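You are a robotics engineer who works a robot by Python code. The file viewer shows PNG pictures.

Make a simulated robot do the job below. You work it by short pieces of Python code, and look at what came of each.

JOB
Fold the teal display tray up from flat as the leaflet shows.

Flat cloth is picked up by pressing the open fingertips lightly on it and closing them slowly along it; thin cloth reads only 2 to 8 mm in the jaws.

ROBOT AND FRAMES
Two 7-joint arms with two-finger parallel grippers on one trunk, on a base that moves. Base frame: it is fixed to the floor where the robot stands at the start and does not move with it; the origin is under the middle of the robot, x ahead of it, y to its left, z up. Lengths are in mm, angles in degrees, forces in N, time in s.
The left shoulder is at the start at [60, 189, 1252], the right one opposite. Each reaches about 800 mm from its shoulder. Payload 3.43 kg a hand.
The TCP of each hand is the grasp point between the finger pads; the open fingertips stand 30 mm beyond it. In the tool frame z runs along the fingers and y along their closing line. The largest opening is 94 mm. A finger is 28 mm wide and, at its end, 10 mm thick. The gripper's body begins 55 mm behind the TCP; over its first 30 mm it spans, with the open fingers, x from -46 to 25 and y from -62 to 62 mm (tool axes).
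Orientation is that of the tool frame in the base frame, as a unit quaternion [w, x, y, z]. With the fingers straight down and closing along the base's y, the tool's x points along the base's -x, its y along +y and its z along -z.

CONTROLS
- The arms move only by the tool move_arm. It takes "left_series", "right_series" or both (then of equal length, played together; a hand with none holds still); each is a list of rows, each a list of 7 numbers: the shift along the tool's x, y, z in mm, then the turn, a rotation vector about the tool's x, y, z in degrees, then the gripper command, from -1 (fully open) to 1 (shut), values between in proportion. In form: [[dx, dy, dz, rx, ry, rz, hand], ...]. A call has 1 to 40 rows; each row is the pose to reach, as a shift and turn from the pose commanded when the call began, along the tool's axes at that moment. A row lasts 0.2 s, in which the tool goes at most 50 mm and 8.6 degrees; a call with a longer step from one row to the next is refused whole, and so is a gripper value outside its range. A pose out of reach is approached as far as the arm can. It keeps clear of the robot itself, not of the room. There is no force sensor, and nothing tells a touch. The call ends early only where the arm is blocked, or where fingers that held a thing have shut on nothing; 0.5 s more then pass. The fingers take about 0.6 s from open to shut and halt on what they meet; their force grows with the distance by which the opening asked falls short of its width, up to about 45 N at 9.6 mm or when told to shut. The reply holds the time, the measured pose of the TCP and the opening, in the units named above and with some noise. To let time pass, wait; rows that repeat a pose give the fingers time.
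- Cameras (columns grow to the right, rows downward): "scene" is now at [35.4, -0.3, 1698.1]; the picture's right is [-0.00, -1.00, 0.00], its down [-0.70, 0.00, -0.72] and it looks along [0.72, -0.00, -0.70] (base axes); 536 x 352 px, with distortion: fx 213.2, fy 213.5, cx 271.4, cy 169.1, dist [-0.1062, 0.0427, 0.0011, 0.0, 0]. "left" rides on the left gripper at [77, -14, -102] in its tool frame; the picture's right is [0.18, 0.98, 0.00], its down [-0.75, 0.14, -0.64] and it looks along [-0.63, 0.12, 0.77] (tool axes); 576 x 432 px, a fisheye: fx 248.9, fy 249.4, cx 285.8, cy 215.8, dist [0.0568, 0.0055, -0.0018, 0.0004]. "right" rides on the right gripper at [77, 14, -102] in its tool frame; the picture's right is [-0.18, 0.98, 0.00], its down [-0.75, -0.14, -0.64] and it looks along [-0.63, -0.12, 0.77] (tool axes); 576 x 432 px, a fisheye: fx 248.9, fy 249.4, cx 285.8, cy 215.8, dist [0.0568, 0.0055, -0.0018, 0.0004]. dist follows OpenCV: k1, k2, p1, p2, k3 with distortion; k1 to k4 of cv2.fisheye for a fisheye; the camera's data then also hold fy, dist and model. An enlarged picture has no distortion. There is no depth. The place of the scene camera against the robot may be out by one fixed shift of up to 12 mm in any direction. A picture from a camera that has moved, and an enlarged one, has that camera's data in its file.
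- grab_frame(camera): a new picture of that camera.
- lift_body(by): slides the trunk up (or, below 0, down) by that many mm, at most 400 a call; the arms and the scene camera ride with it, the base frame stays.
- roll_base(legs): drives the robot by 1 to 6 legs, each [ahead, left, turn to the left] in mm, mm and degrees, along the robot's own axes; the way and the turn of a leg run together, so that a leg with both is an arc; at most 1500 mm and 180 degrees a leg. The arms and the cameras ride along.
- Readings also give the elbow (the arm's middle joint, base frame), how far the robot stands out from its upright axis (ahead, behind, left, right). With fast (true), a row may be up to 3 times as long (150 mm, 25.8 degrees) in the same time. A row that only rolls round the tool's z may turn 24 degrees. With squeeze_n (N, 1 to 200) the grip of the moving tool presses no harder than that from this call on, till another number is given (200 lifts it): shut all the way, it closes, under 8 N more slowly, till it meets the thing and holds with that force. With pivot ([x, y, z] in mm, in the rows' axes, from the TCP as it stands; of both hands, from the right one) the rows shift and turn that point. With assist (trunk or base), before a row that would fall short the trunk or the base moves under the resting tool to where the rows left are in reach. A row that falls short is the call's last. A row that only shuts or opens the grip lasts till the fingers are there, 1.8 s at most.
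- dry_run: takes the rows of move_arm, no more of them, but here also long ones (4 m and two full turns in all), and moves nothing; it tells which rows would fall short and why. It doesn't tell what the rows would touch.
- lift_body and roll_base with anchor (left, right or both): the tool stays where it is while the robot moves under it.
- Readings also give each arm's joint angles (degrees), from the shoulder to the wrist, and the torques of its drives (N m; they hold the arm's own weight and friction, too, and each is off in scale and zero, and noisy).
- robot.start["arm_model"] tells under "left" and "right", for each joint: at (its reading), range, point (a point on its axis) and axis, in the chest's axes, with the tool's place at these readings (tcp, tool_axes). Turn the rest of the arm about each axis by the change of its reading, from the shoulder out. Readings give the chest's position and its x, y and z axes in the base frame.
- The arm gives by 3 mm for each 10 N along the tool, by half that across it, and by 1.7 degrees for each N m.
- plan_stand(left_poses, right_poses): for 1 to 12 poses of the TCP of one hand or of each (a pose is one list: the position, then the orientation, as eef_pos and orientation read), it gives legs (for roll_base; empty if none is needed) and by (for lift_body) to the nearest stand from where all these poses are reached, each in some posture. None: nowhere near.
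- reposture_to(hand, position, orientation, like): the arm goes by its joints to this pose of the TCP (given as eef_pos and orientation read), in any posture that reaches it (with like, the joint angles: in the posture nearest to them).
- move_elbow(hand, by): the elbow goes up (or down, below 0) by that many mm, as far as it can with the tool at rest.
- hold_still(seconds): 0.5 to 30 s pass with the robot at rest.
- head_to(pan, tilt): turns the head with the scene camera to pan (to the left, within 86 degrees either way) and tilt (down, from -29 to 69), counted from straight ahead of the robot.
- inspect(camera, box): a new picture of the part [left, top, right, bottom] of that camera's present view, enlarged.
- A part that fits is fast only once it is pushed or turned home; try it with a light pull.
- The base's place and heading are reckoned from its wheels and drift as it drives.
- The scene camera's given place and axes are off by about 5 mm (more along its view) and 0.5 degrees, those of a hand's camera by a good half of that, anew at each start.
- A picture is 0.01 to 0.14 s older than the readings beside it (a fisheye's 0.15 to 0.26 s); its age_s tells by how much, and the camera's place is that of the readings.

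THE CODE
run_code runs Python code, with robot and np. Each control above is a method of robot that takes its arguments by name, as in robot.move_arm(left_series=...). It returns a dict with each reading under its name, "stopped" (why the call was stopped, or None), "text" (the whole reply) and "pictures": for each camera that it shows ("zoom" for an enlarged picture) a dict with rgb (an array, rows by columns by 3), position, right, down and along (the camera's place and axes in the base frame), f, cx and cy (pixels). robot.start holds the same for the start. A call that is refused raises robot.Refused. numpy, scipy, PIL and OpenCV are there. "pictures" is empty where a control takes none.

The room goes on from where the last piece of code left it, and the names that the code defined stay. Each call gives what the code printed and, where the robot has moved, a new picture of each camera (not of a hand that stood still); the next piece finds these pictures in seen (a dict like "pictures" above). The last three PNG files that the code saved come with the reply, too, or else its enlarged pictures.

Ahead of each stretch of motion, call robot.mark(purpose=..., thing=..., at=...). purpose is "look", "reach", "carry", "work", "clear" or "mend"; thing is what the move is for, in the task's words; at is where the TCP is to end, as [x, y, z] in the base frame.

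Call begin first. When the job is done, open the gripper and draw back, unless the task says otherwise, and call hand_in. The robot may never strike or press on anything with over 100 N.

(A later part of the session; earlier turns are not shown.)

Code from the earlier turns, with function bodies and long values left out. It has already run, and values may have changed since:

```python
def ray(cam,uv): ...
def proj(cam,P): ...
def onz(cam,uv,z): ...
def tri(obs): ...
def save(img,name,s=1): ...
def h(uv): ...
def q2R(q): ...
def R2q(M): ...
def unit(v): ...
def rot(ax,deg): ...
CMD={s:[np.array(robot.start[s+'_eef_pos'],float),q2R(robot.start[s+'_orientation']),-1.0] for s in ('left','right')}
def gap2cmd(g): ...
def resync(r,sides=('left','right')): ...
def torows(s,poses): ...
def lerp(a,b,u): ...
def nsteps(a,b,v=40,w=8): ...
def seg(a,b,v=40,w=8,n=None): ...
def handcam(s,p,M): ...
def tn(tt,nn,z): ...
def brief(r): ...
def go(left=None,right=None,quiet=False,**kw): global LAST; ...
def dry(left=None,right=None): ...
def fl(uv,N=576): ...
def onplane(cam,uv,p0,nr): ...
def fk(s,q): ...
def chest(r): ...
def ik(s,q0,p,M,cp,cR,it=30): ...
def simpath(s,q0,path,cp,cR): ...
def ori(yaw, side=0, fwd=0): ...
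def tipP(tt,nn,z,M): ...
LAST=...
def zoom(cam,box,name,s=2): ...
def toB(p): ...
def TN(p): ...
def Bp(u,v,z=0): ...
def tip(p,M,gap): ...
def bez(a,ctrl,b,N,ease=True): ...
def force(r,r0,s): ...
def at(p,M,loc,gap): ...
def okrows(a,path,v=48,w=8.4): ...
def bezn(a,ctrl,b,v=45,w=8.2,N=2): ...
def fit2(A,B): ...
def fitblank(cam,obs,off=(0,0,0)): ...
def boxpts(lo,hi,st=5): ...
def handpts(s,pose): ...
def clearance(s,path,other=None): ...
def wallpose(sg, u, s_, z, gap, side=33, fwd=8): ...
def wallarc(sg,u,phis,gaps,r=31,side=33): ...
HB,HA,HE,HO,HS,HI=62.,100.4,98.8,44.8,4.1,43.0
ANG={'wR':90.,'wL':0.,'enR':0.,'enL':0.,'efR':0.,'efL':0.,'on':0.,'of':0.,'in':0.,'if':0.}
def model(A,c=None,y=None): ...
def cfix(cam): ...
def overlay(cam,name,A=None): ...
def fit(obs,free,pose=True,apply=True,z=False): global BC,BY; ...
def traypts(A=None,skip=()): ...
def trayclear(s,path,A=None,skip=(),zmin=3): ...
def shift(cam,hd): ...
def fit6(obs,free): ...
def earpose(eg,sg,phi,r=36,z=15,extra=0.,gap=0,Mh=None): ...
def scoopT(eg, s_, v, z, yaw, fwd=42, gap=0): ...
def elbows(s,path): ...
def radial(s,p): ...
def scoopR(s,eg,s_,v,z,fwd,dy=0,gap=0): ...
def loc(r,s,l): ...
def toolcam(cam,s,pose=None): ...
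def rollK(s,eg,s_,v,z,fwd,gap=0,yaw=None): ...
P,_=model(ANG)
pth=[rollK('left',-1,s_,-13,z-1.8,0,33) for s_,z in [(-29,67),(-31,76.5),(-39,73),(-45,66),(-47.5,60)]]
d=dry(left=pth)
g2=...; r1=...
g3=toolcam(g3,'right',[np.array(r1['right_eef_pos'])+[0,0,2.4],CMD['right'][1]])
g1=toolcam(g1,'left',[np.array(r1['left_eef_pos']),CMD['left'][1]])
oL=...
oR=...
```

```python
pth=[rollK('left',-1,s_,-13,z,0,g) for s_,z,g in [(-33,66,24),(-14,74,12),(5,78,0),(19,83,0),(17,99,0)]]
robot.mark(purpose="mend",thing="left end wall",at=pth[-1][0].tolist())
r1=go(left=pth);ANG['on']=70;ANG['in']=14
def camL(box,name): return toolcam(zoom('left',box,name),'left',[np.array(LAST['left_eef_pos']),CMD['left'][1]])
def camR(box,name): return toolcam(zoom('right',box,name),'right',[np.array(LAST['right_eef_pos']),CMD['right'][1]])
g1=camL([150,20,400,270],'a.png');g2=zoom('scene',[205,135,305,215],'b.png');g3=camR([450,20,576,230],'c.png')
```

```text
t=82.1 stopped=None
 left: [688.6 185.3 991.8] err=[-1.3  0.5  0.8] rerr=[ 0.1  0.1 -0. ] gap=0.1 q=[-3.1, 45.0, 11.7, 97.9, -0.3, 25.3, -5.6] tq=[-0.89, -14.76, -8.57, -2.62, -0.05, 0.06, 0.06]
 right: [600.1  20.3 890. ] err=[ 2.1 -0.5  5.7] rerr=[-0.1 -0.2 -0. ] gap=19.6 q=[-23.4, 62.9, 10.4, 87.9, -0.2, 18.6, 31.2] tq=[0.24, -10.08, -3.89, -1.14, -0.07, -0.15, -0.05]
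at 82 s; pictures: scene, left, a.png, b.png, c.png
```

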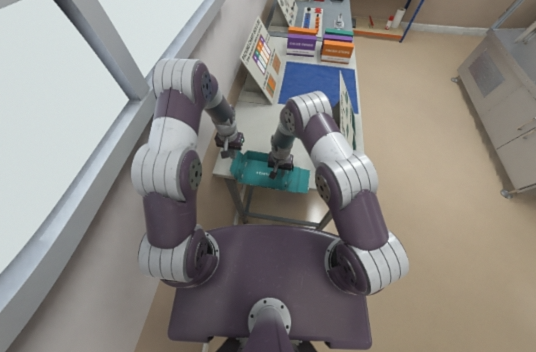

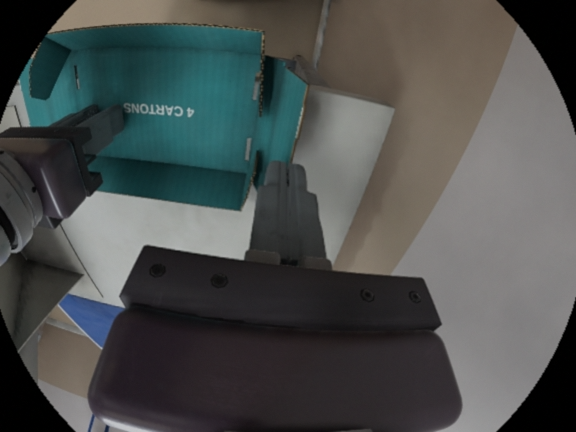

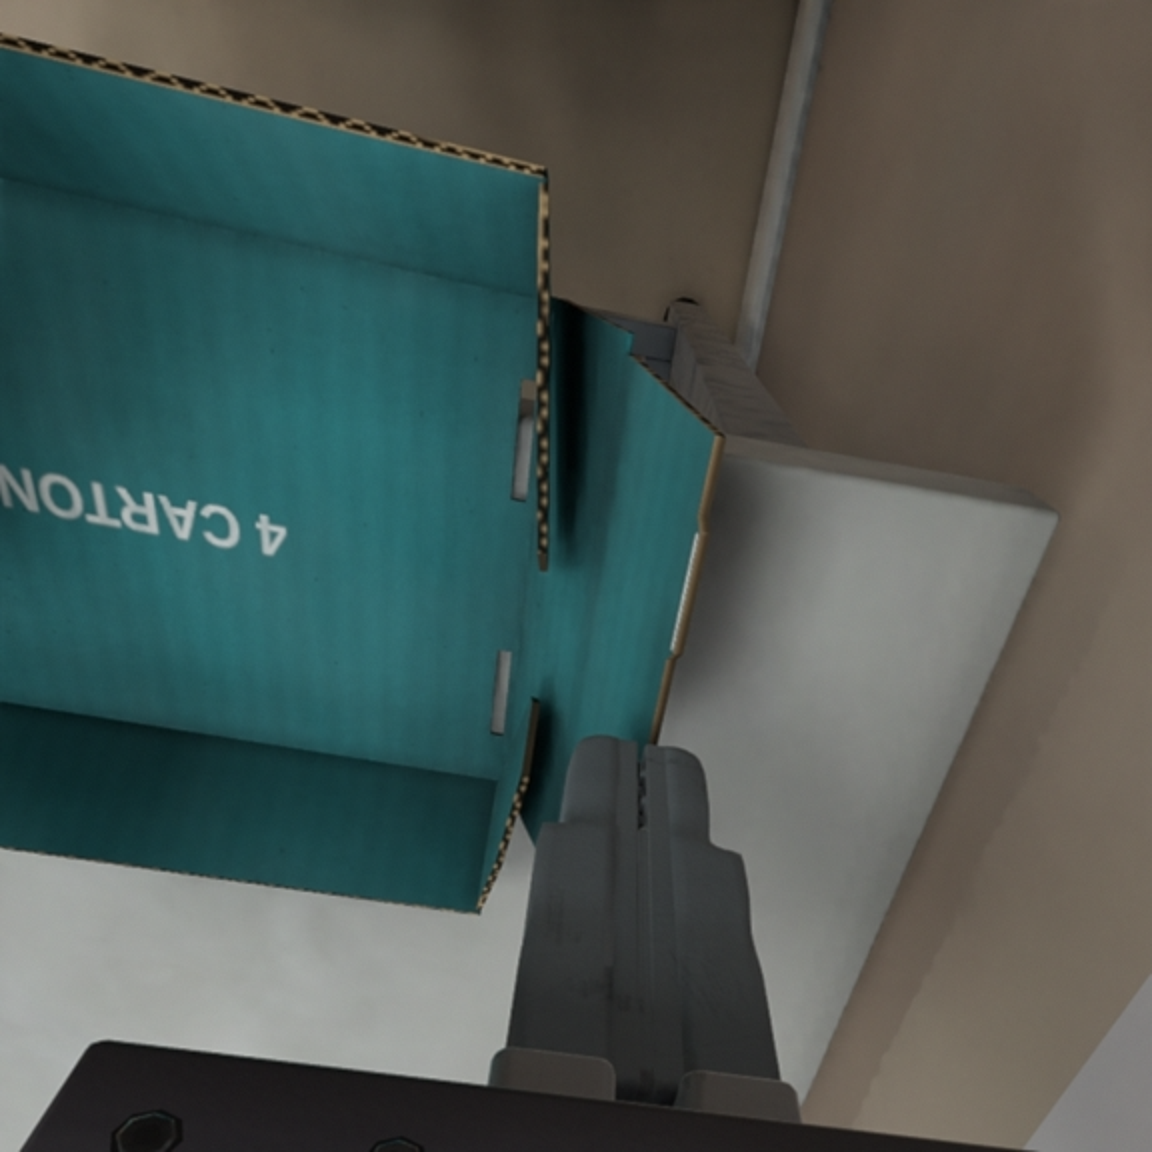

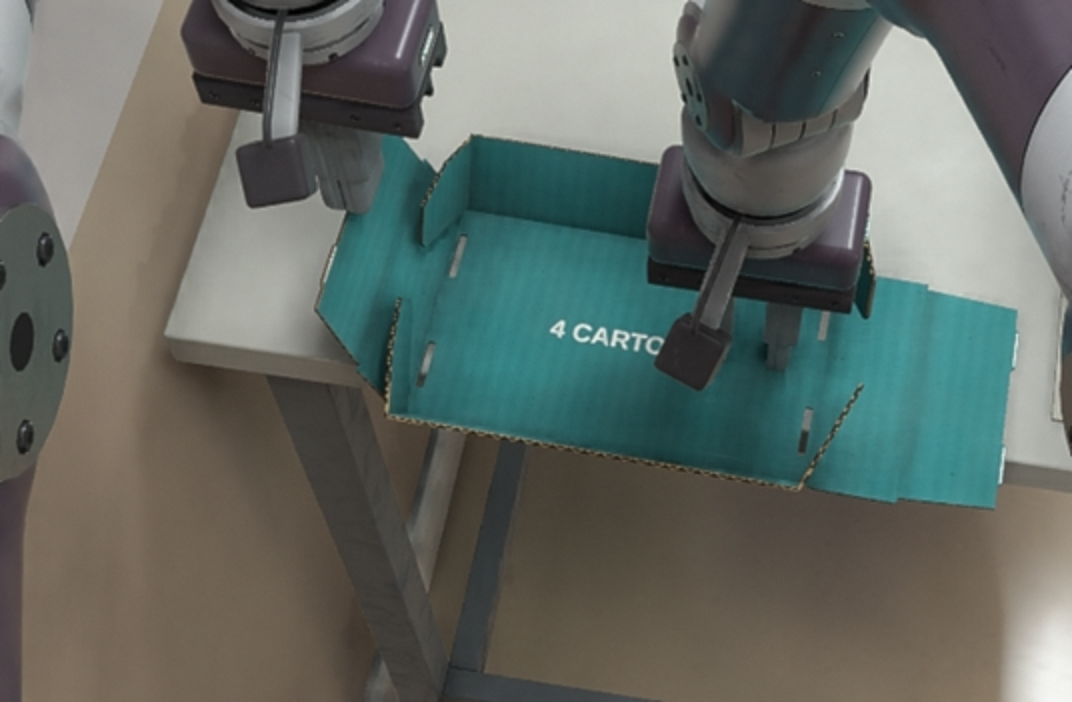

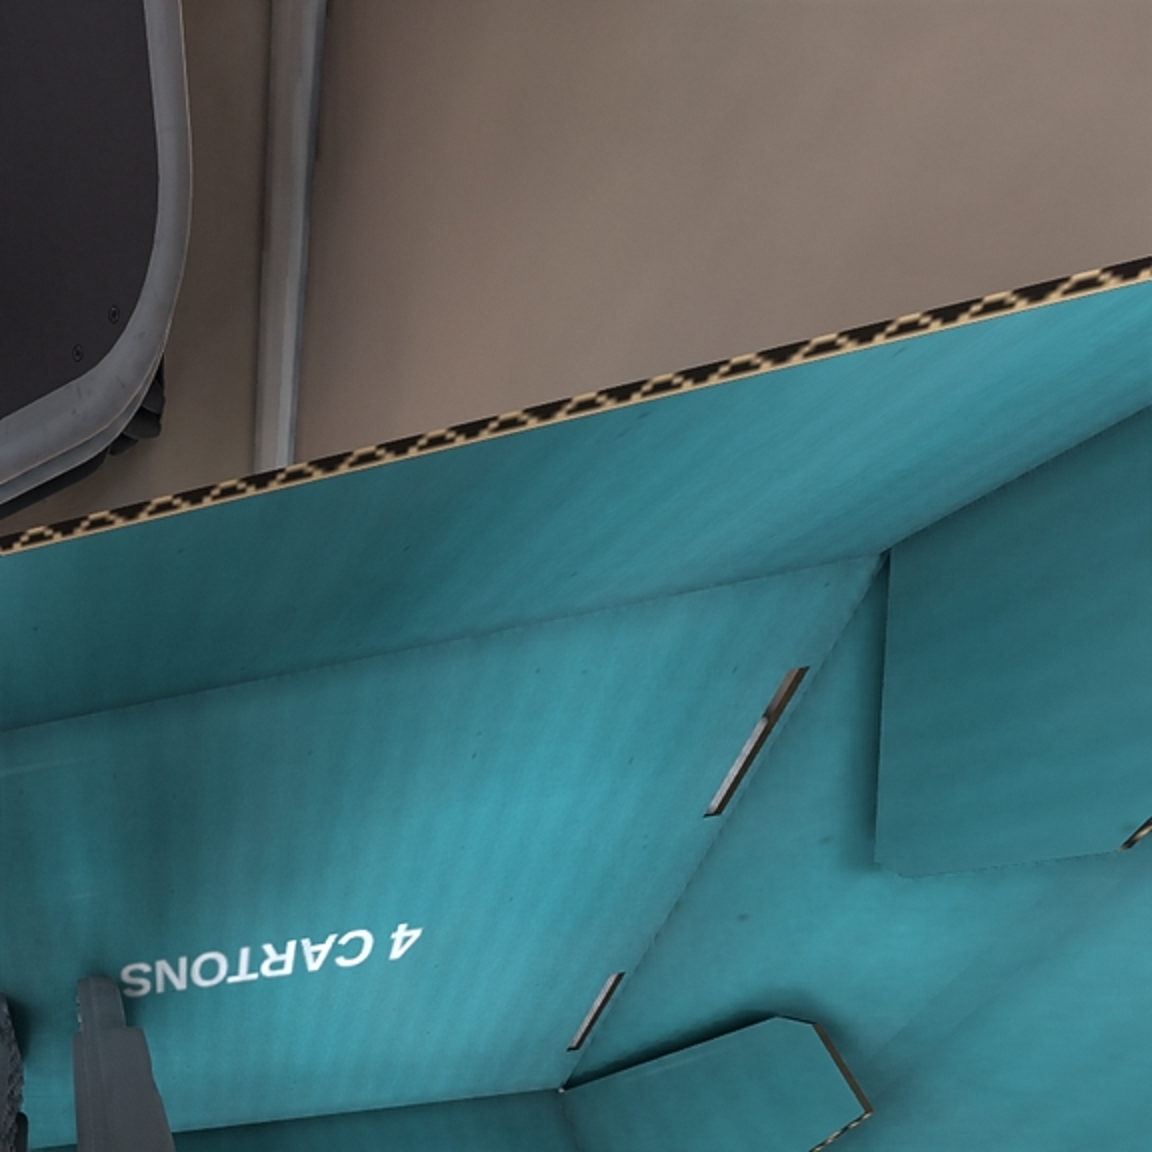

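```python
ANG.update(enL=80,enR=80,wL=62,wR=62,on=62)
oL={'nRs4':(521,380),'nRs3':(510,500),'nRs2':(526,501),'nLs3':(497,651),'nLs2':(511,652),'nLs4':(489,735),'nLs1':(503,736),'nRo1':(634,334),'nRw':(546,171),'nLw':(480,913),'nRi2':(720,436),'nRt3':(671,658),'nRe2':(543,553),'nLe3':(535,703)}
fit([(g1,oL)],['wR','wL','enR','enL','on','in'],z=True,apply=False);fit([(g1,oL)],['wR','wL','enR','enL','on','in'],apply=False)
oS={'fRs2':(812,408),'fRs1':(805,454),'fLi2':(1016,310),'fRi2':(994,508),'fRw':(800,489),'nRw':(387,414),'nRi2':(315,310),'nRe2':(400,298),'nLe2':(421,205),'fRo1':(895,501),'fLo1':(927,284),'nLw':(471,134),'nLs1':(460,236),'nLs2':(448,278),'fRe2':(861,385),'fLe2':(873,280)}
fit([(g2,oS)],['wR','wL','enR','enL','efR','efL','on'],apply=False)
oR={'nRs4':(789,670),'nRs1':(809,666),'nRs3':(703,817),'nRs2':(720,814),'nLs3':(611,975),'nLs2':(625,972),'nLs4':(566,1052),'nLs1':(579,1049),'nRe2':(1123,848),'nLe2':(870,1112),'nLe3':(818,1025)}
fit([(g3,oR)],['wR','wL','enR','enL'],z=True,apply=False)
fit([(g1,oL),(g2,oS)],['wR','wL','enR','enL','efR','efL','on','in'])
P,_=model(ANG);print({k:toB(P[k]) for k in ('nRo1','nRi1','nRi2','nRe1','nRe2','nLe1','nLe2')},loc(r1,'left',(0,0,30)))
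```

```text
centre [500.6 376.7 860. ] yaw -121.01 {'wR': np.float64(63.9), 'wL': np.float64(58.3), 'enR': np.float64(82.8), 'enL': np.float64(81.2), 'on': np.float64(67.3), 'in': np.float64(5.4)} res [0.5 0.3 0.2 0.3 0.1 0.4 0.2 0.2 0.5 0.3 0.1 0.5 0.6 0.1]
centre [499.8 376.8 862. ] yaw -121.06 {'wR': np.float64(64.5), 'wL': np.float64(58.8), 'enR': np.float64(82.8), 'enL': np.float64(81.2), 'on': np.float64(67.7), 'in': np.float64(5.3)} res [0.9 0.5 0.1 0.1 0.3 0.3 0.5 0.3 0.2 0.9 0.2 0.7 0.2 0.3]
centre [501.3 378.6 862. ] yaw -121.11 {'wR': np.float64(64.5), 'wL': np.float64(58.3), 'enR': np.float64(83.1), 'enL': np.float64(80.2), 'efR': np.float64(68.5), 'efL': np.float64(71.4), 'on': np.float64(63.3)} res [0.5 0.3 1.  0.5 0.8 1.4 0.4 0.4 0.6 0.8 0.6 0.6 0.7 0.8 0.4 0.8]
centre [499.5 379.  858.8] yaw -121.87 {'wR': np.float64(66.7), 'wL': np.float64(57.9), 'enR': np.float64(76.7), 'enL': np.float64(78.2)} res [0.  0.3 0.1 0.3 0.1 0.3 0.1 0.5 1.1 0.4 0.3]
centre [500.5 377.8 862. ] yaw -120.9 {'wR': np.float64(64.9), 'wL': np.float64(57.9), 'enR': np.float64(83.0), 'enL': np.float64(81.1), 'efR': np.float64(69.5), 'efL': np.float64(72.1), 'on': np.float64(68.8), 'in': np.float64(3.7)} res [0.9 0.9 0.9 1.1 1.2 1.4 1.4 0.  1.  1.8 0.4 1.2 0.8 1.4 1.4 1.2 1.6 1.5
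 0.7 1.4 1.  1.5 1.8 1.8 1.2 1.4 0.5 0.4 0.6 0.7]
{'nRo1': array([-116.6,  -61.7,   41. ]), 'nRi1': array([-118. ,  -59.2,   44.8]), 'nRi2': array([-131. ,  -55.8,   85.8]), 'nRe1': array([-102.6,  -50.2,   48.2]), 'nRe2': array([-105.6,  -22.3,   46.3]), 'nLe1': array([-103.7,   56.4,   49.2]), 'nLe2': array([-107.5,   28.6,   50.6])} [-127.1    1.1   99.8]
at 82 s; pictures: none, as the robot has not moved
```

```python
BC=tn(501,377.4,862);BY=-121.05;ANG.update(on=67.5);ANG['in']=5
def edgeE(eg,s_,z,tilt=0,gap=0,v=0): return at(Bp(eg*(HA+s_),v,z),ori(BY+90,-eg*tilt,0),(0,eg*gap/2,30),gap)
pth=[edgeE(-1,*x) for x in [(31,91,4),(32,85,7),(29,81.5,8),(21,81.5,10),(10,81.5,12)]]
clearance('left',pth);elbows('left',pth);d=dry(left=pth);print(d)
if d.startswith('every'):
    robot.mark(purpose="work",thing="left inner wall",at=pth[-1][0].tolist())
    r0=r1;r1=go(left=pth);print(force(r1,r0,'left'))
    g1=toolcam(zoom('left',[150,20,400,270],'a.png'),'left',[np.array(LAST['left_eef_pos']),CMD['left'][1]]);g2=zoom('scene',[205,135,305,215],'b.png')
```

```text
left min clear hand/leaf/table/wall [ 98.9 341.8  81.9  37.1] [4 4 4 3] q_end [  1.2  48.4  13.4  94.7  25.7  28.1 -33.2] ikerr 0.1
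  q [-0.0, 47.0, 12.0, 97.0, 9.0, 25.0, -17.0] elbow [361.0, 507.0, 1419.0]
  q [1.0, 48.0, 12.0, 96.0, 16.0, 26.0, -24.0] elbow [363.0, 516.0, 1413.0]
  q [2.0, 48.0, 13.0, 95.0, 18.0, 26.0, -27.0] elbow [365.0, 517.0, 1410.0]
  q [2.0, 48.0, 13.0, 95.0, 22.0, 27.0, -30.0] elbow [365.0, 517.0, 1408.0]
  q [1.0, 48.0, 13.0, 95.0, 26.0, 28.0, -33.0] elbow [366.0, 515.0, 1407.0]
every row is in reach
t=83.6 stopped=None
 left: [682.7 177.2 975.5] err=[-0.   0.9  2.7] rerr=[-0.3 -0.  -0.1] gap=0.1 q=[1.5, 47.5, 13.9, 94.8, 26.0, 28.2, -33.9] tq=[-0.88, -13.91, -7.91, -2.78, 0.02, -0.01, 0.12]
 right: [600.   20.3 890. ] err=[ 2.  -0.5  5.7] rerr=[-0.1 -0.3 -0. ] gap=19.6 q=[-23.4, 63.0, 10.3, 87.8, -0.2, 18.6, 31.3] tq=[-0.16, -10.23, -3.67, -0.57, -0.03, -0.03, -0.02]
[-0.2  1.1  2.2]
at 84 s; pictures: scene, left, a.png, b.png
```

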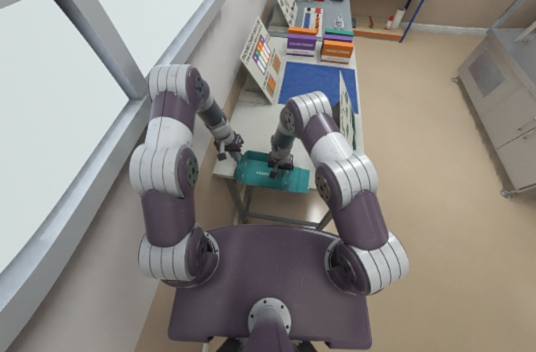

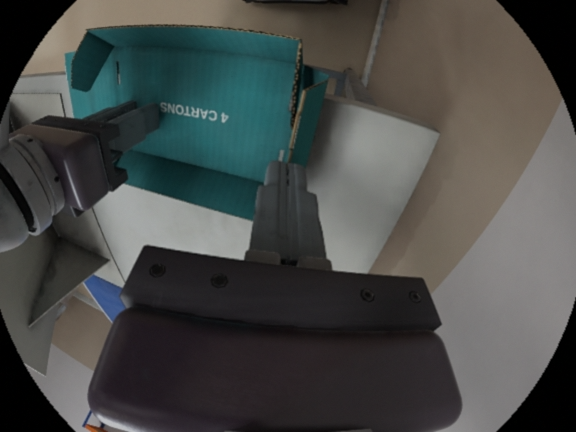

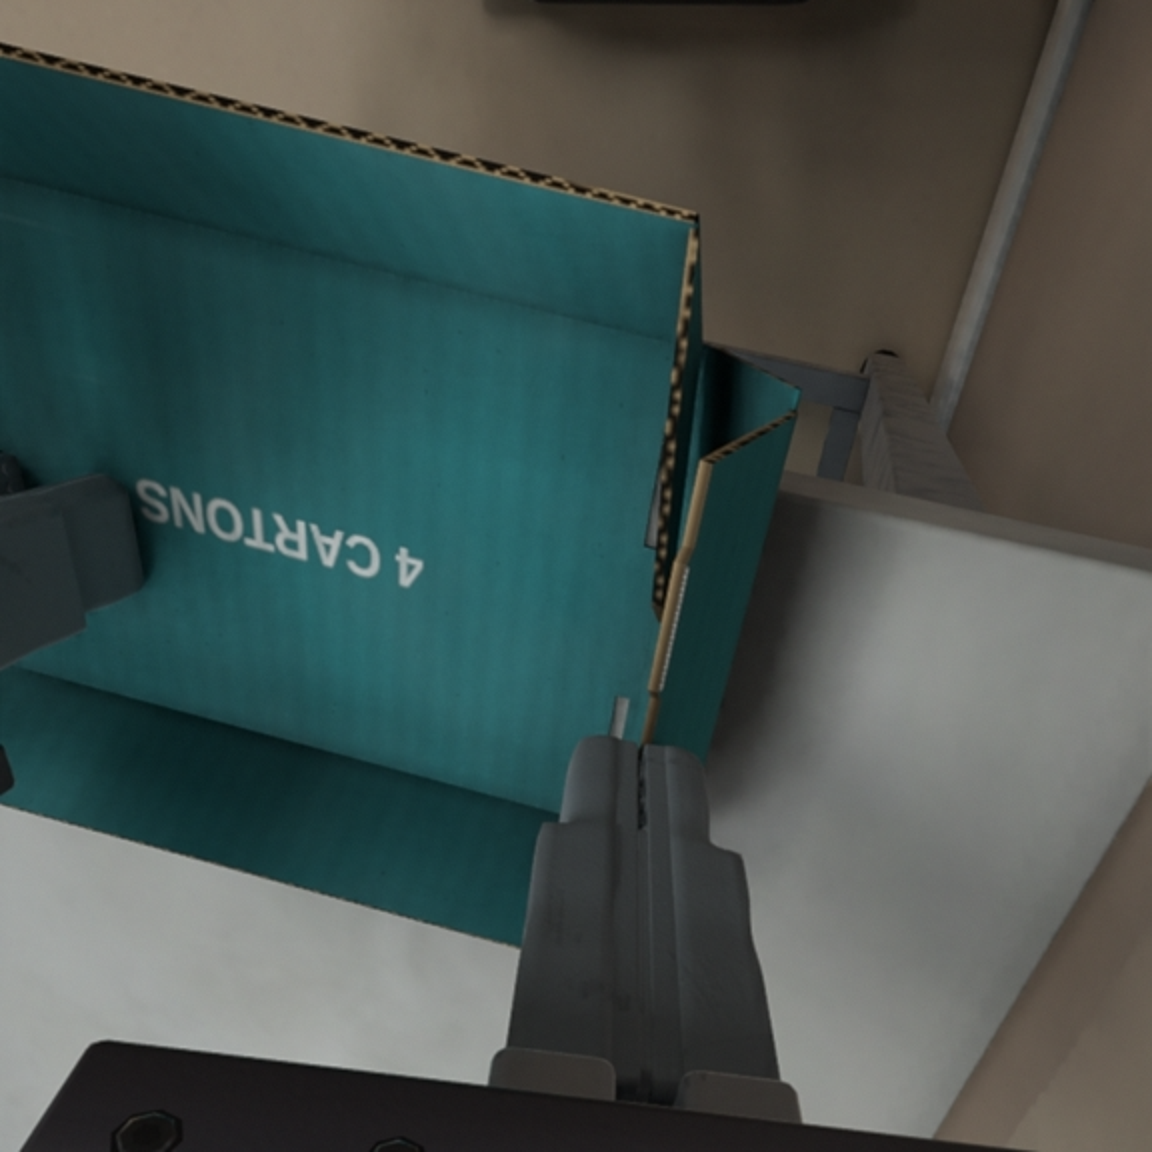

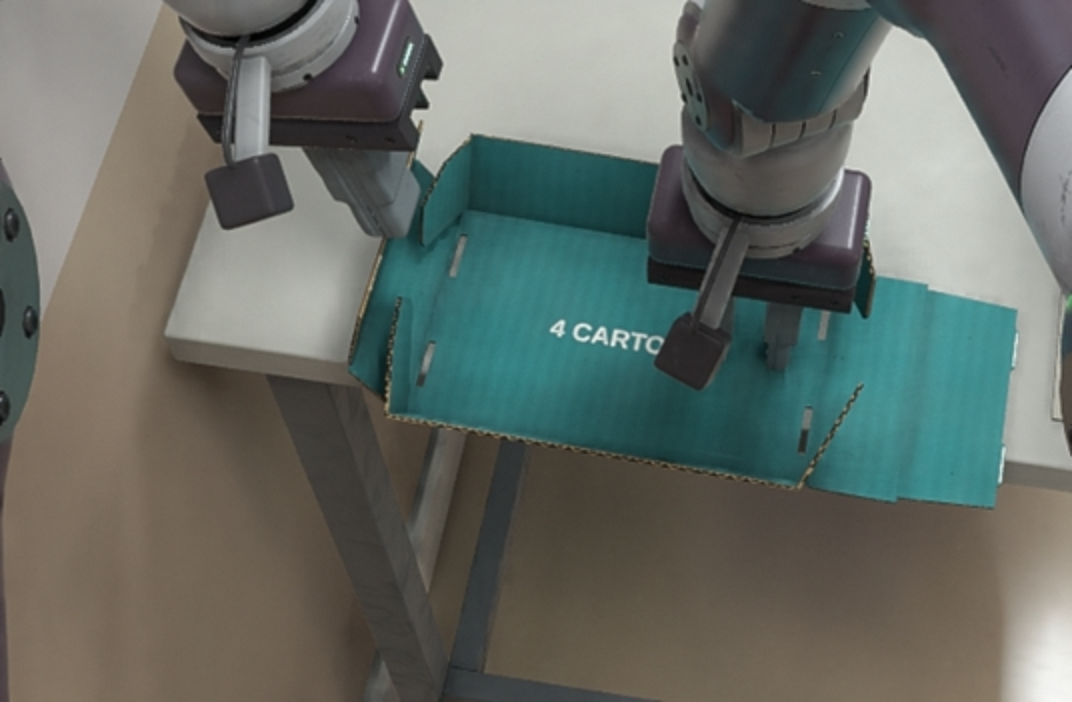

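```python
pth=[edgeE(-1,*x) for x in [(-4,79,13),(-17,73.5,13),(-28,65.5,11),(-37,57,7)]]
clearance('left',pth);d=dry(left=pth);print(d)
if d.startswith('every'):
    robot.mark(purpose="work",thing="left inner wall",at=pth[-1][0].tolist())
    r1=go(left=pth);print(force(r1,r0,'left'))
    g1=camL([150,20,400,270],'a.png');g2=zoom('scene',[205,135,305,215],'b.png');g3=camR([450,20,576,230],'c.png')
```

```text
left min clear hand/leaf/table/wall [ 37.3 289.1  58.3  48.4] [3 3 3 0] q_end [ -8.3  51.4  13.3  94.6  19.1  21.8 -18.3] ikerr 0.1
every row is in reach
t=84.7 stopped=None
 left: [655.7 133.6 951.4] err=[-1.5 -0.2  2.6] rerr=[-0.4  0.2 -0.1] gap=0.1 q=[-8.0, 50.1, 14.1, 95.2, 20.5, 21.7, -20.1] tq=[0.71, -11.75, -6.81, -1.86, -0.31, -0.1, 0.0]
 right: [600.   20.2 890. ] err=[ 2.  -0.6  5.7] rerr=[ 0.  -0.4 -0. ] gap=19.6 q=[-23.4, 63.0, 10.3, 87.7, -0.1, 18.6, 31.2] tq=[0.65, -9.86, -3.46, -0.51, -0.15, 0.17, -0.07]
[-1.  -2.2  6.1]
at 85 s; pictures: scene, left, a.png, b.png, c.png
```

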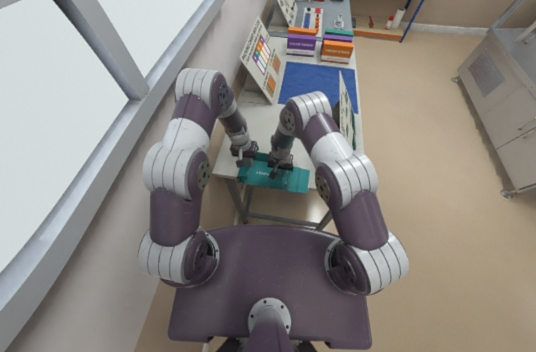

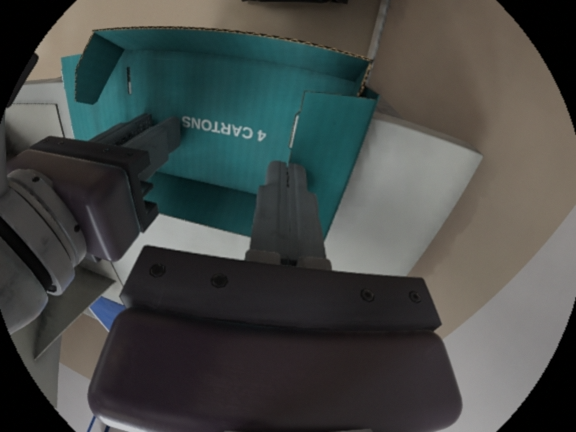

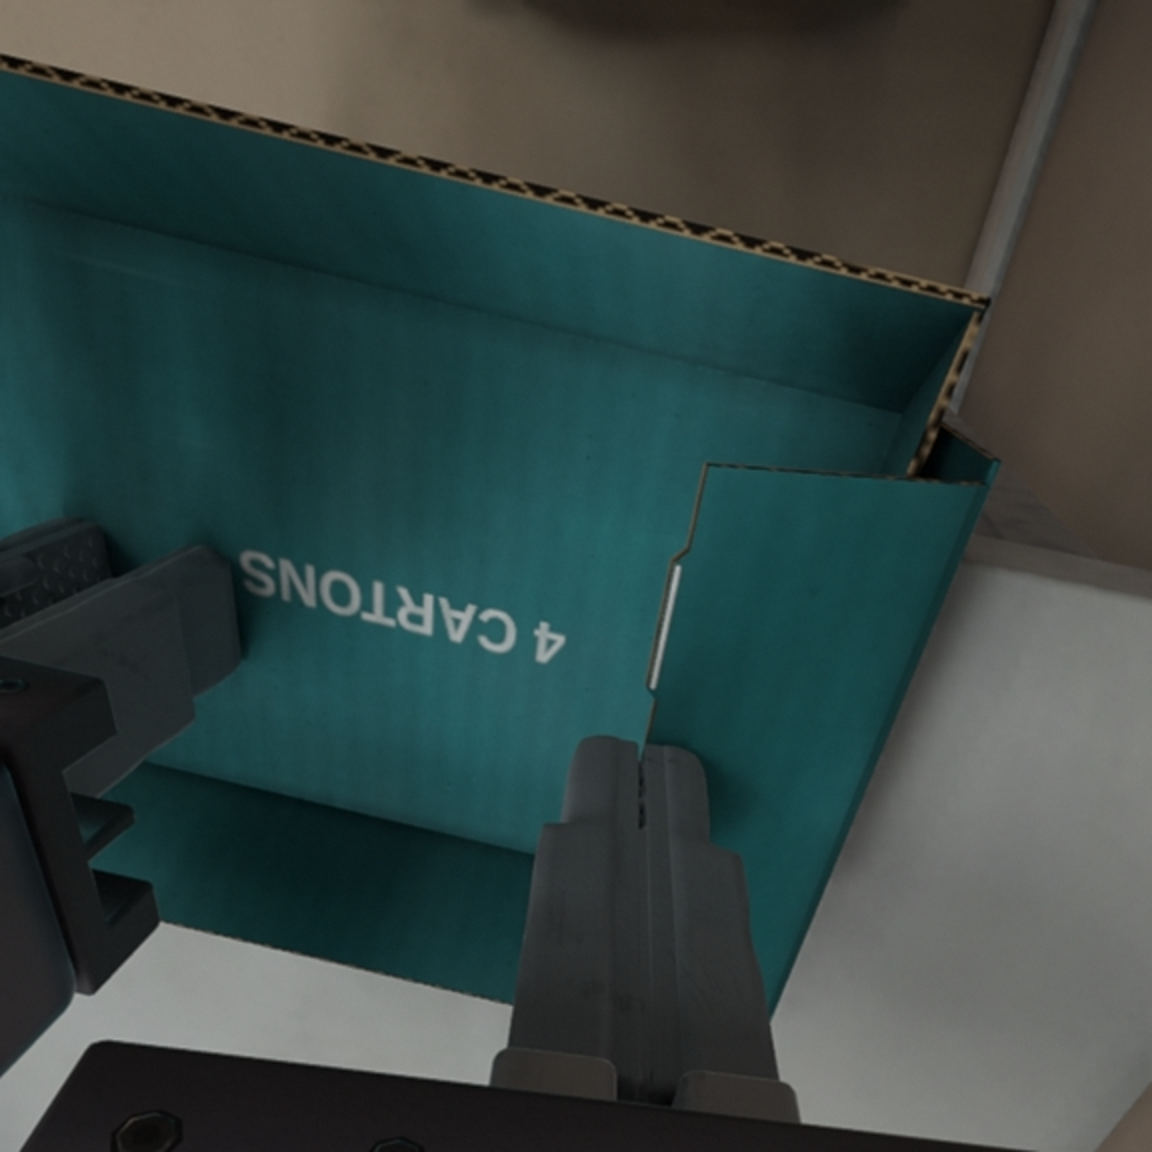

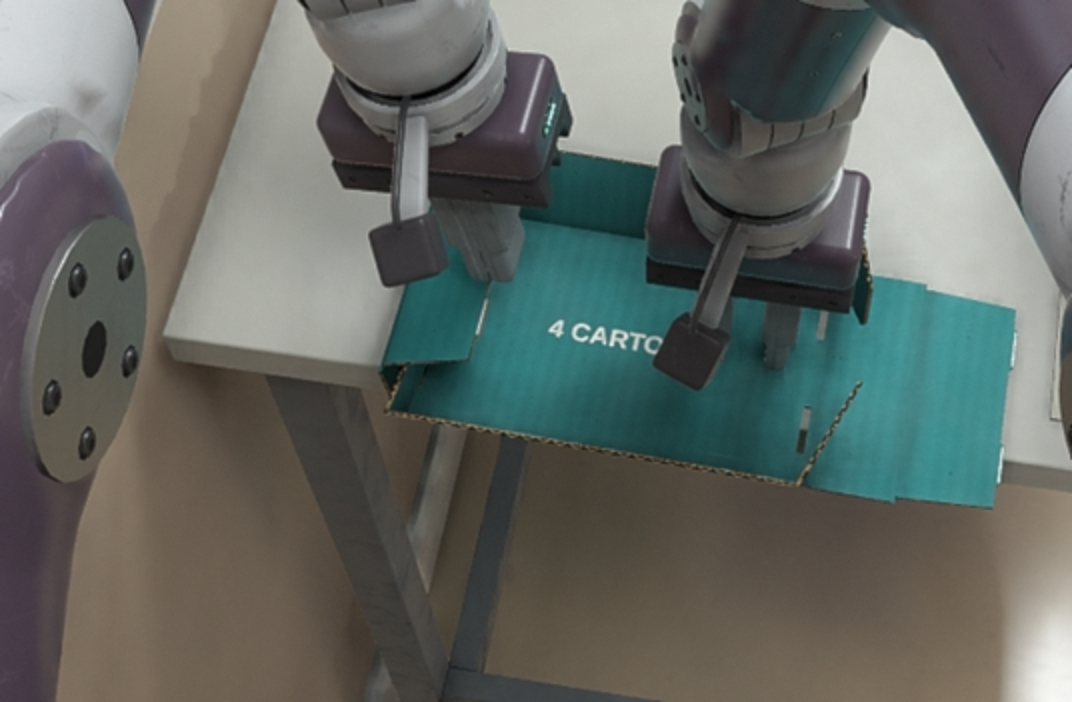

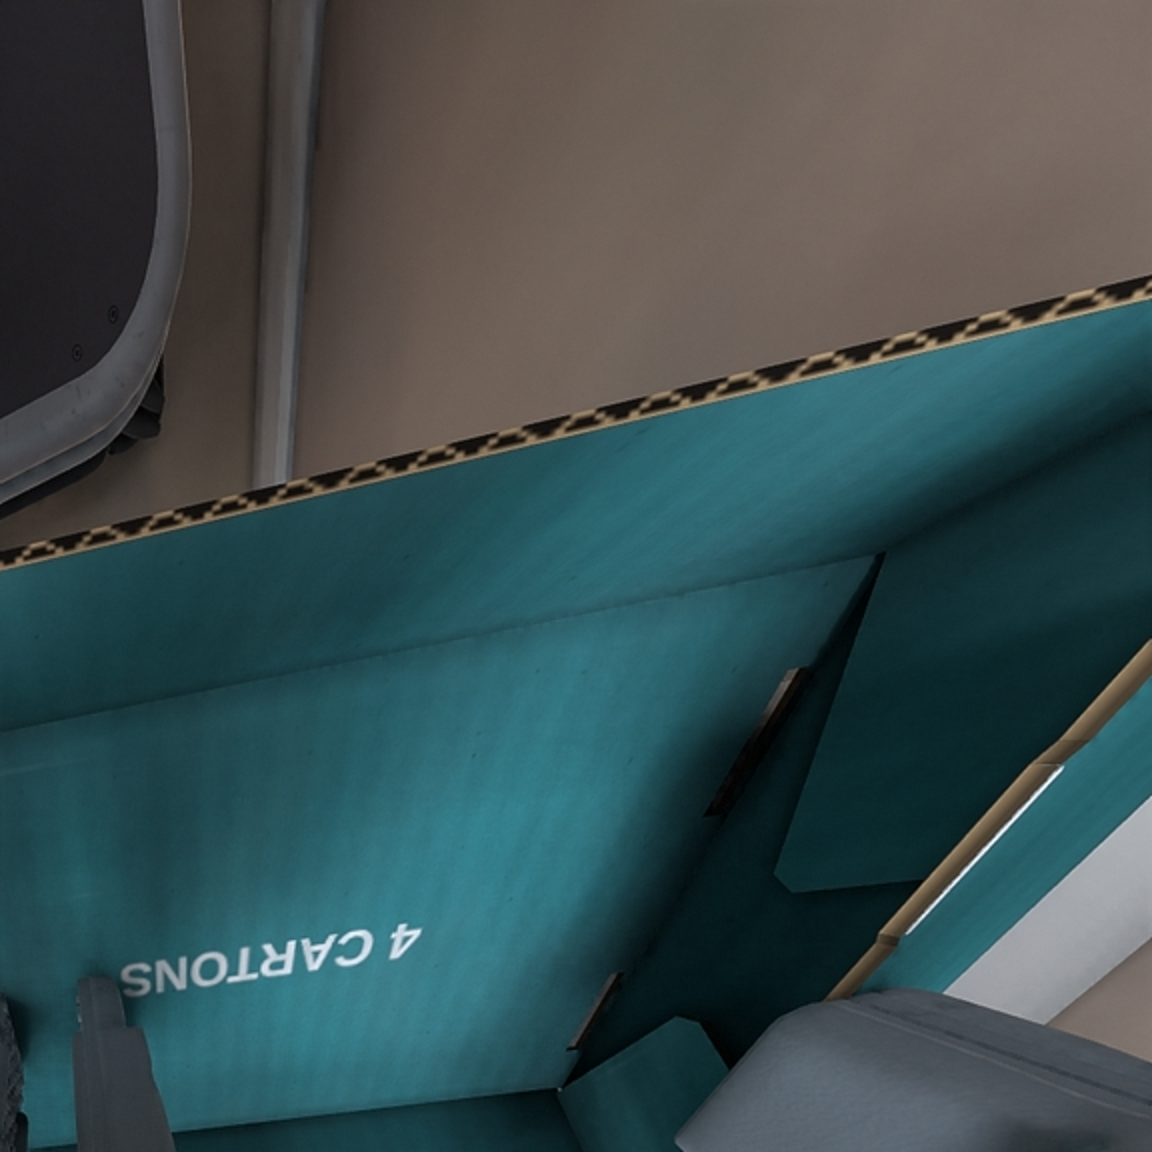

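```python
pth=[edgeE(-1,*x) for x in [(-42,50,4),(-44,43.5,1),(-43.5,34,0),(-41,25,0),(-36.5,17,0)]]
clearance('left',pth);d=dry(left=pth);print(d)
if d.startswith('every'):
    robot.mark(purpose="work",thing="left inner wall",at=pth[-1][0].tolist())
    r1=go(left=pth);print(force(r1,r0,'left'))
    g1=camL([170,40,420,270],'a.png');g2=zoom('scene',[205,135,305,215],'b.png');g3=camR([450,20,576,230],'c.png')
```

```text
left min clear hand/leaf/table/wall [ 15.9 262.1  19.5 125.3] [2 3 4 0] q_end [-11.9  58.   12.8  91.7   0.1  17.5   3. ] ikerr 0.1
every row is in reach
STOPPED time_s: 86.2
left_eef_pos: [652.1, 118.5, 937.1]
left_orientation: [-0.001, 0.269, 0.963, -0.011]
left_finger_gap: 0.1
left_joint angles: [-13.2, 53.4, 12.6, 93.9, 3.3, 19.8, 1.3]
left_joint torques: [1.01, -10.53, -5.45, -1.25, -0.27, 0.01, 0.03]
left_elbow: [548.8, 197.5, 1382.3]
right_eef_pos: [602.3, 21.4, 892.4]
right_orientation: [0.002, 0.259, 0.966, 0.002]
right_finger_gap: 19.3
right_joint angles: [-23.4, 63.0, 10.2, 87.4, 0.5, 19.0, 30.7]
right_joint torques: [0.99, -14.13, -6.69, -1.93, -0.21, 0.1, -0.07]
right_elbow: [479.4, 18.5, 1340.0]
left joints allow a turn about the tool's z of: [170.0, -50.0]
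trunk travel left (down, up): [-830.0, 160.0]
robot x, y, heading: [188.7, 209.6, -22.3]
stands out: [510.0, 240.0, 268.0, 274.0]
chest position: [192.5, 209.9, 1255.5]
chest axes: [[0.9254, -0.379, -0.0009], [0.379, 0.9254, -0.0005], [0.001, 0.0001, 1.0]]
head pan, tilt: [2.1, 59.9]
stopped in row 5 (left hand): the arm was blocked; the commanded pose is now the measured one
t=86.2 stopped=stopped in row 5 (left hand): the arm was blocked; the commanded pose is now the measured one
 left: [652.1 118.5 937.1] err=[0. 0. 0.] rerr=[0. 0. 0.] gap=0.1 q=[-13.2, 53.4, 12.6, 93.9, 3.3, 19.8, 1.3] tq=[1.01, -10.53, -5.45, -1.25, -0.27, 0.01, 0.03]
 right: [602.3  21.4 892.4] err=[4.3 0.6 8.1] rerr=[ 0.2 -0.3 -0. ] gap=19.3 q=[-23.4, 63.0, 10.2, 87.4, 0.5, 19.0, 30.7] tq=[0.99, -14.13, -6.69, -1.93, -0.21, 0.1, -0.07]
[-1.8 -2.4 10.7]
at 86 s; pictures: scene, left, a.png, b.png, c.png
```

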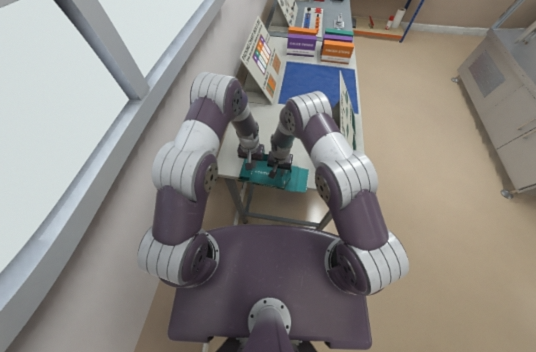

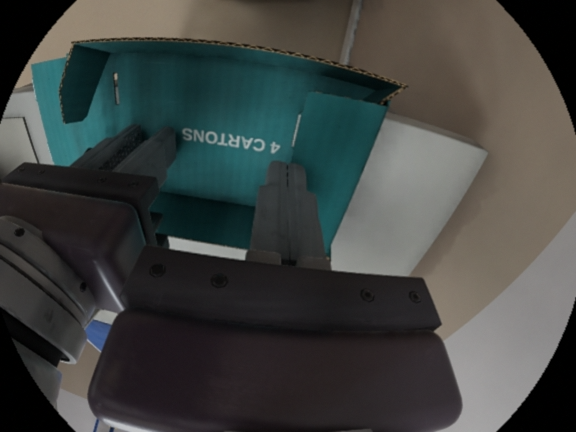

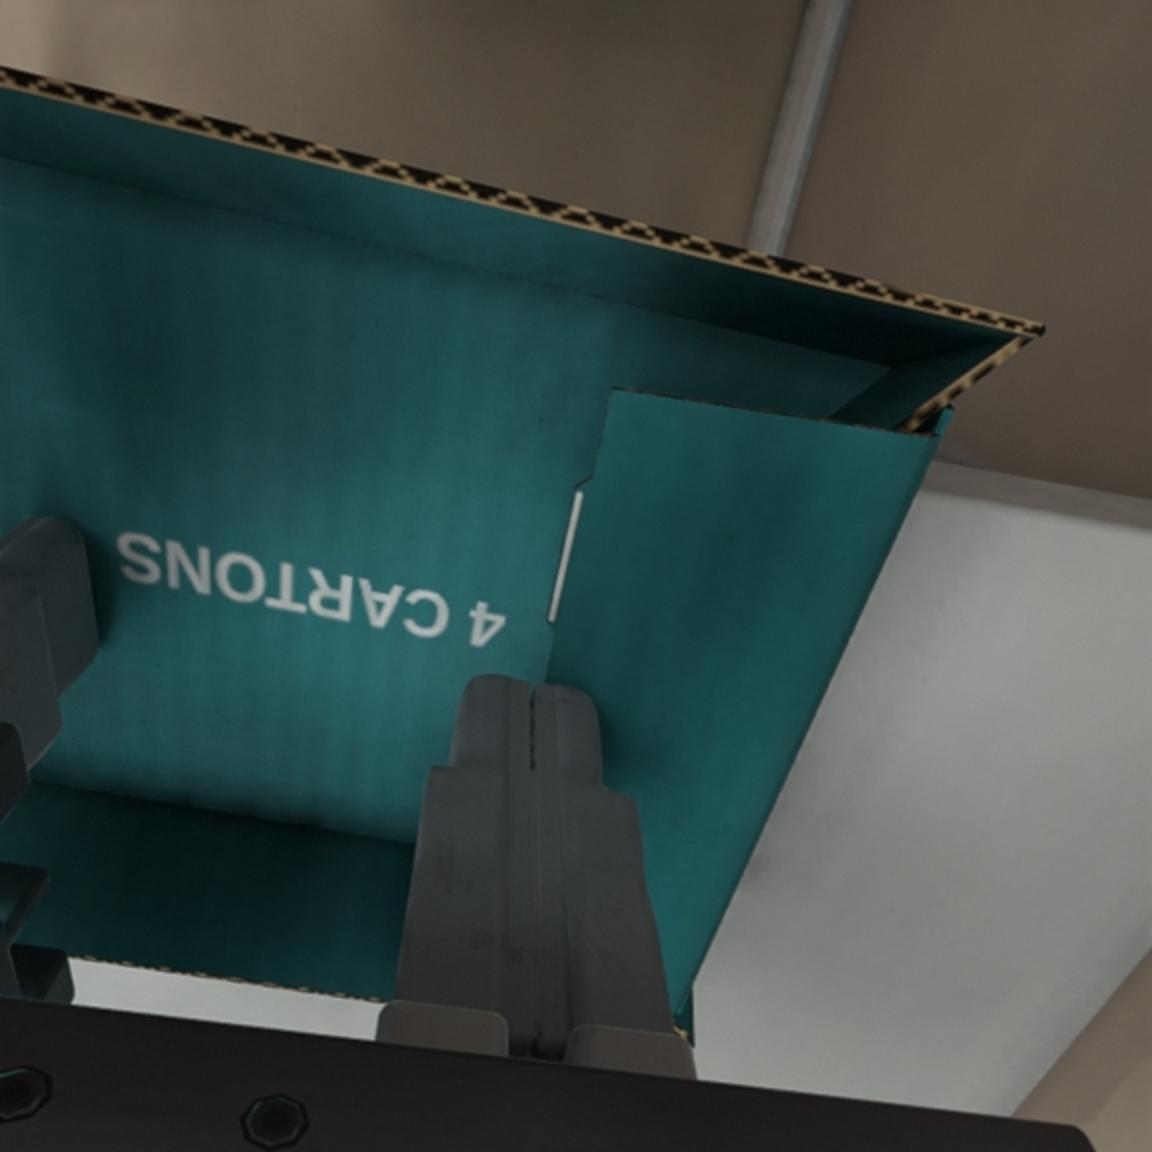

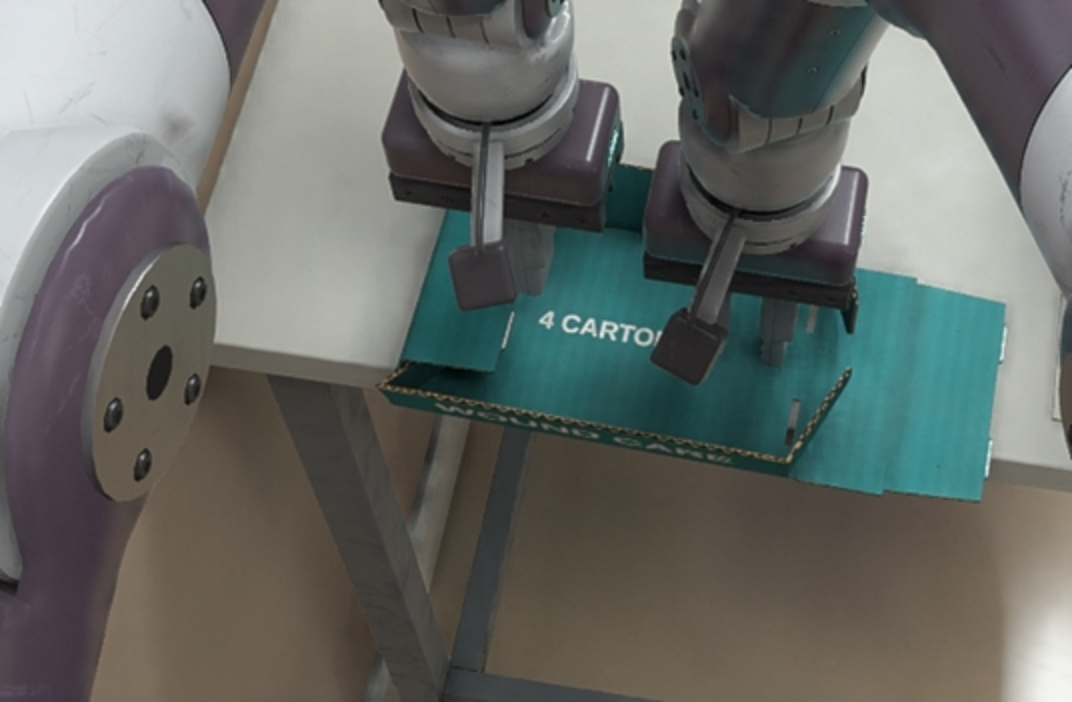

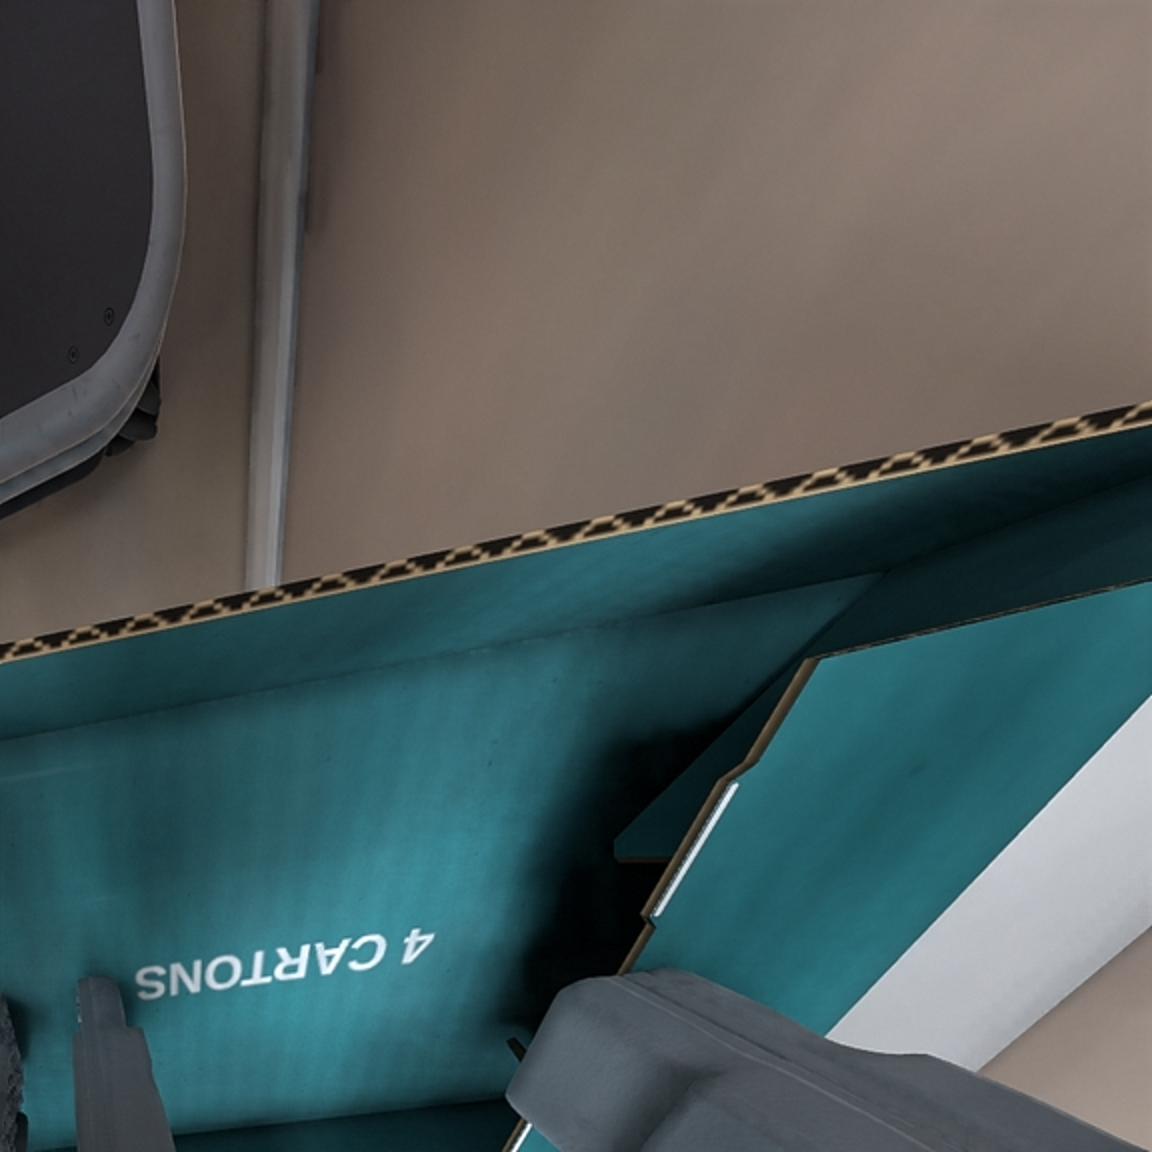

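```python
ANG.update(on=97,enL=120,enR=125,wL=78,wR=78);ANG['in']=85
oS={'fRs2':(801,400),'fRs1':(793,446),'fLi2':(1005,303),'fRi2':(980,501),'fRw':(789,461),'nRw':(379,387),'nRi2':(494,372),'fRo1':(882,493),'fLo1':(917,277),'fRe2':(849,369),'nRo1':(399,364)}
fit([(g2,oS)],['wR','efR','on','in'])
oL={'nRo1':(950,408),'nRw':(1041,328),'nRi2':(612,389),'nRt0':(594,476),'nRt3':(554,632),'nLo1':(682,1020),'nLw':(693,1044)}
fit([(g1,oL)],['wR','wL','on','in'],apply=False)
oR={'nR':(886,572),'nRe3':(619,860),'nRe4':(613,842),'nRi2':(813,660),'nRt0':(748,766),'nRt3':(650,927),'nLe3':(512,1042)}
fit([(g3,oR)],['enR','enL','on','in'],pose=False,apply=False)
print(loc(r1,'left',(0,0,30)),loc(r1,'right',(0,0,30)))
```

```text
centre [505.6 384.9 862. ] yaw -121.57 {'wR': np.float64(74.9), 'efR': np.float64(68.7), 'on': np.float64(102.0), 'in': np.float64(81.5)} res [0.5 0.4 1.1 0.8 0.5 1.5 0.5 0.4 0.4 0.4 1. ]
centre [503.8 383.1 862. ] yaw -121.4 {'wR': np.float64(76.4), 'wL': np.float64(76.7), 'on': np.float64(100.1), 'in': np.float64(82.5)} res [1.4 0.1 0.6 0.7 0.5 0.1 0.2]
centre [505.6 384.9 862. ] yaw -121.57 {'enR': np.float64(132.7), 'enL': np.float64(134.2), 'on': np.float64(96.4), 'in': np.float64(93.3)} res [1.4 0.6 0.5 1.2 0.3 0.6 0.4]
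[-43.1  -1.2  45.1] [64.9  7.1  0.4]
at 86 s; pictures: none, as the robot has not moved
```

```python
BC=tn(504.8,383.8,862);BY=-121.5
pth=[edgeE(-1,*x) for x in [(-54,50,2),(-46,57,5),(-37,63.5,8),(-29,68,10)]]
clearance('left',pth);d=dry(left=pth);print(d)
if d.startswith('every'):
    robot.mark(purpose="mend",thing="left inner wall",at=pth[-1][0].tolist())
    r1=go(left=pth);print(force(r1,r0,'left'))
    g1=camL([170,20,420,270],'a.png');g2=zoom('scene',[205,135,305,215],'b.png');g3=camR([450,20,576,230],'c.png')
```

```text
left min clear hand/leaf/table/wall [ 16.  267.6  52.2  80.7] [0 0 0 3] q_end [ -4.5  49.9  13.5  94.2  23.9  25.2 -26.6] ikerr 0.1
every row is in reach
t=88.0 stopped=None
 left: [669.5 147.5 955. ] err=[ 0.4  2.2 -4.5] rerr=[-0.1 -0.  -0. ] gap=0.1 q=[-4.2, 49.9, 14.5, 94.1, 24.9, 24.2, -28.1] tq=[-0.64, -14.93, -7.87, -2.04, 0.09, 0.08, 0.01]
 right: [602.2  21.1 892.4] err=[4.2 0.3 8.1] rerr=[ 0.2 -0.3 -0. ] gap=19.3 q=[-23.5, 62.9, 10.3, 87.6, 0.4, 18.7, 30.9] tq=[0.62, -14.47, -6.49, -1.81, -0.16, 0.15, -0.04]
[0.5 0.8 1.7]
at 88 s; pictures: scene, left, a.png, b.png, c.png
```

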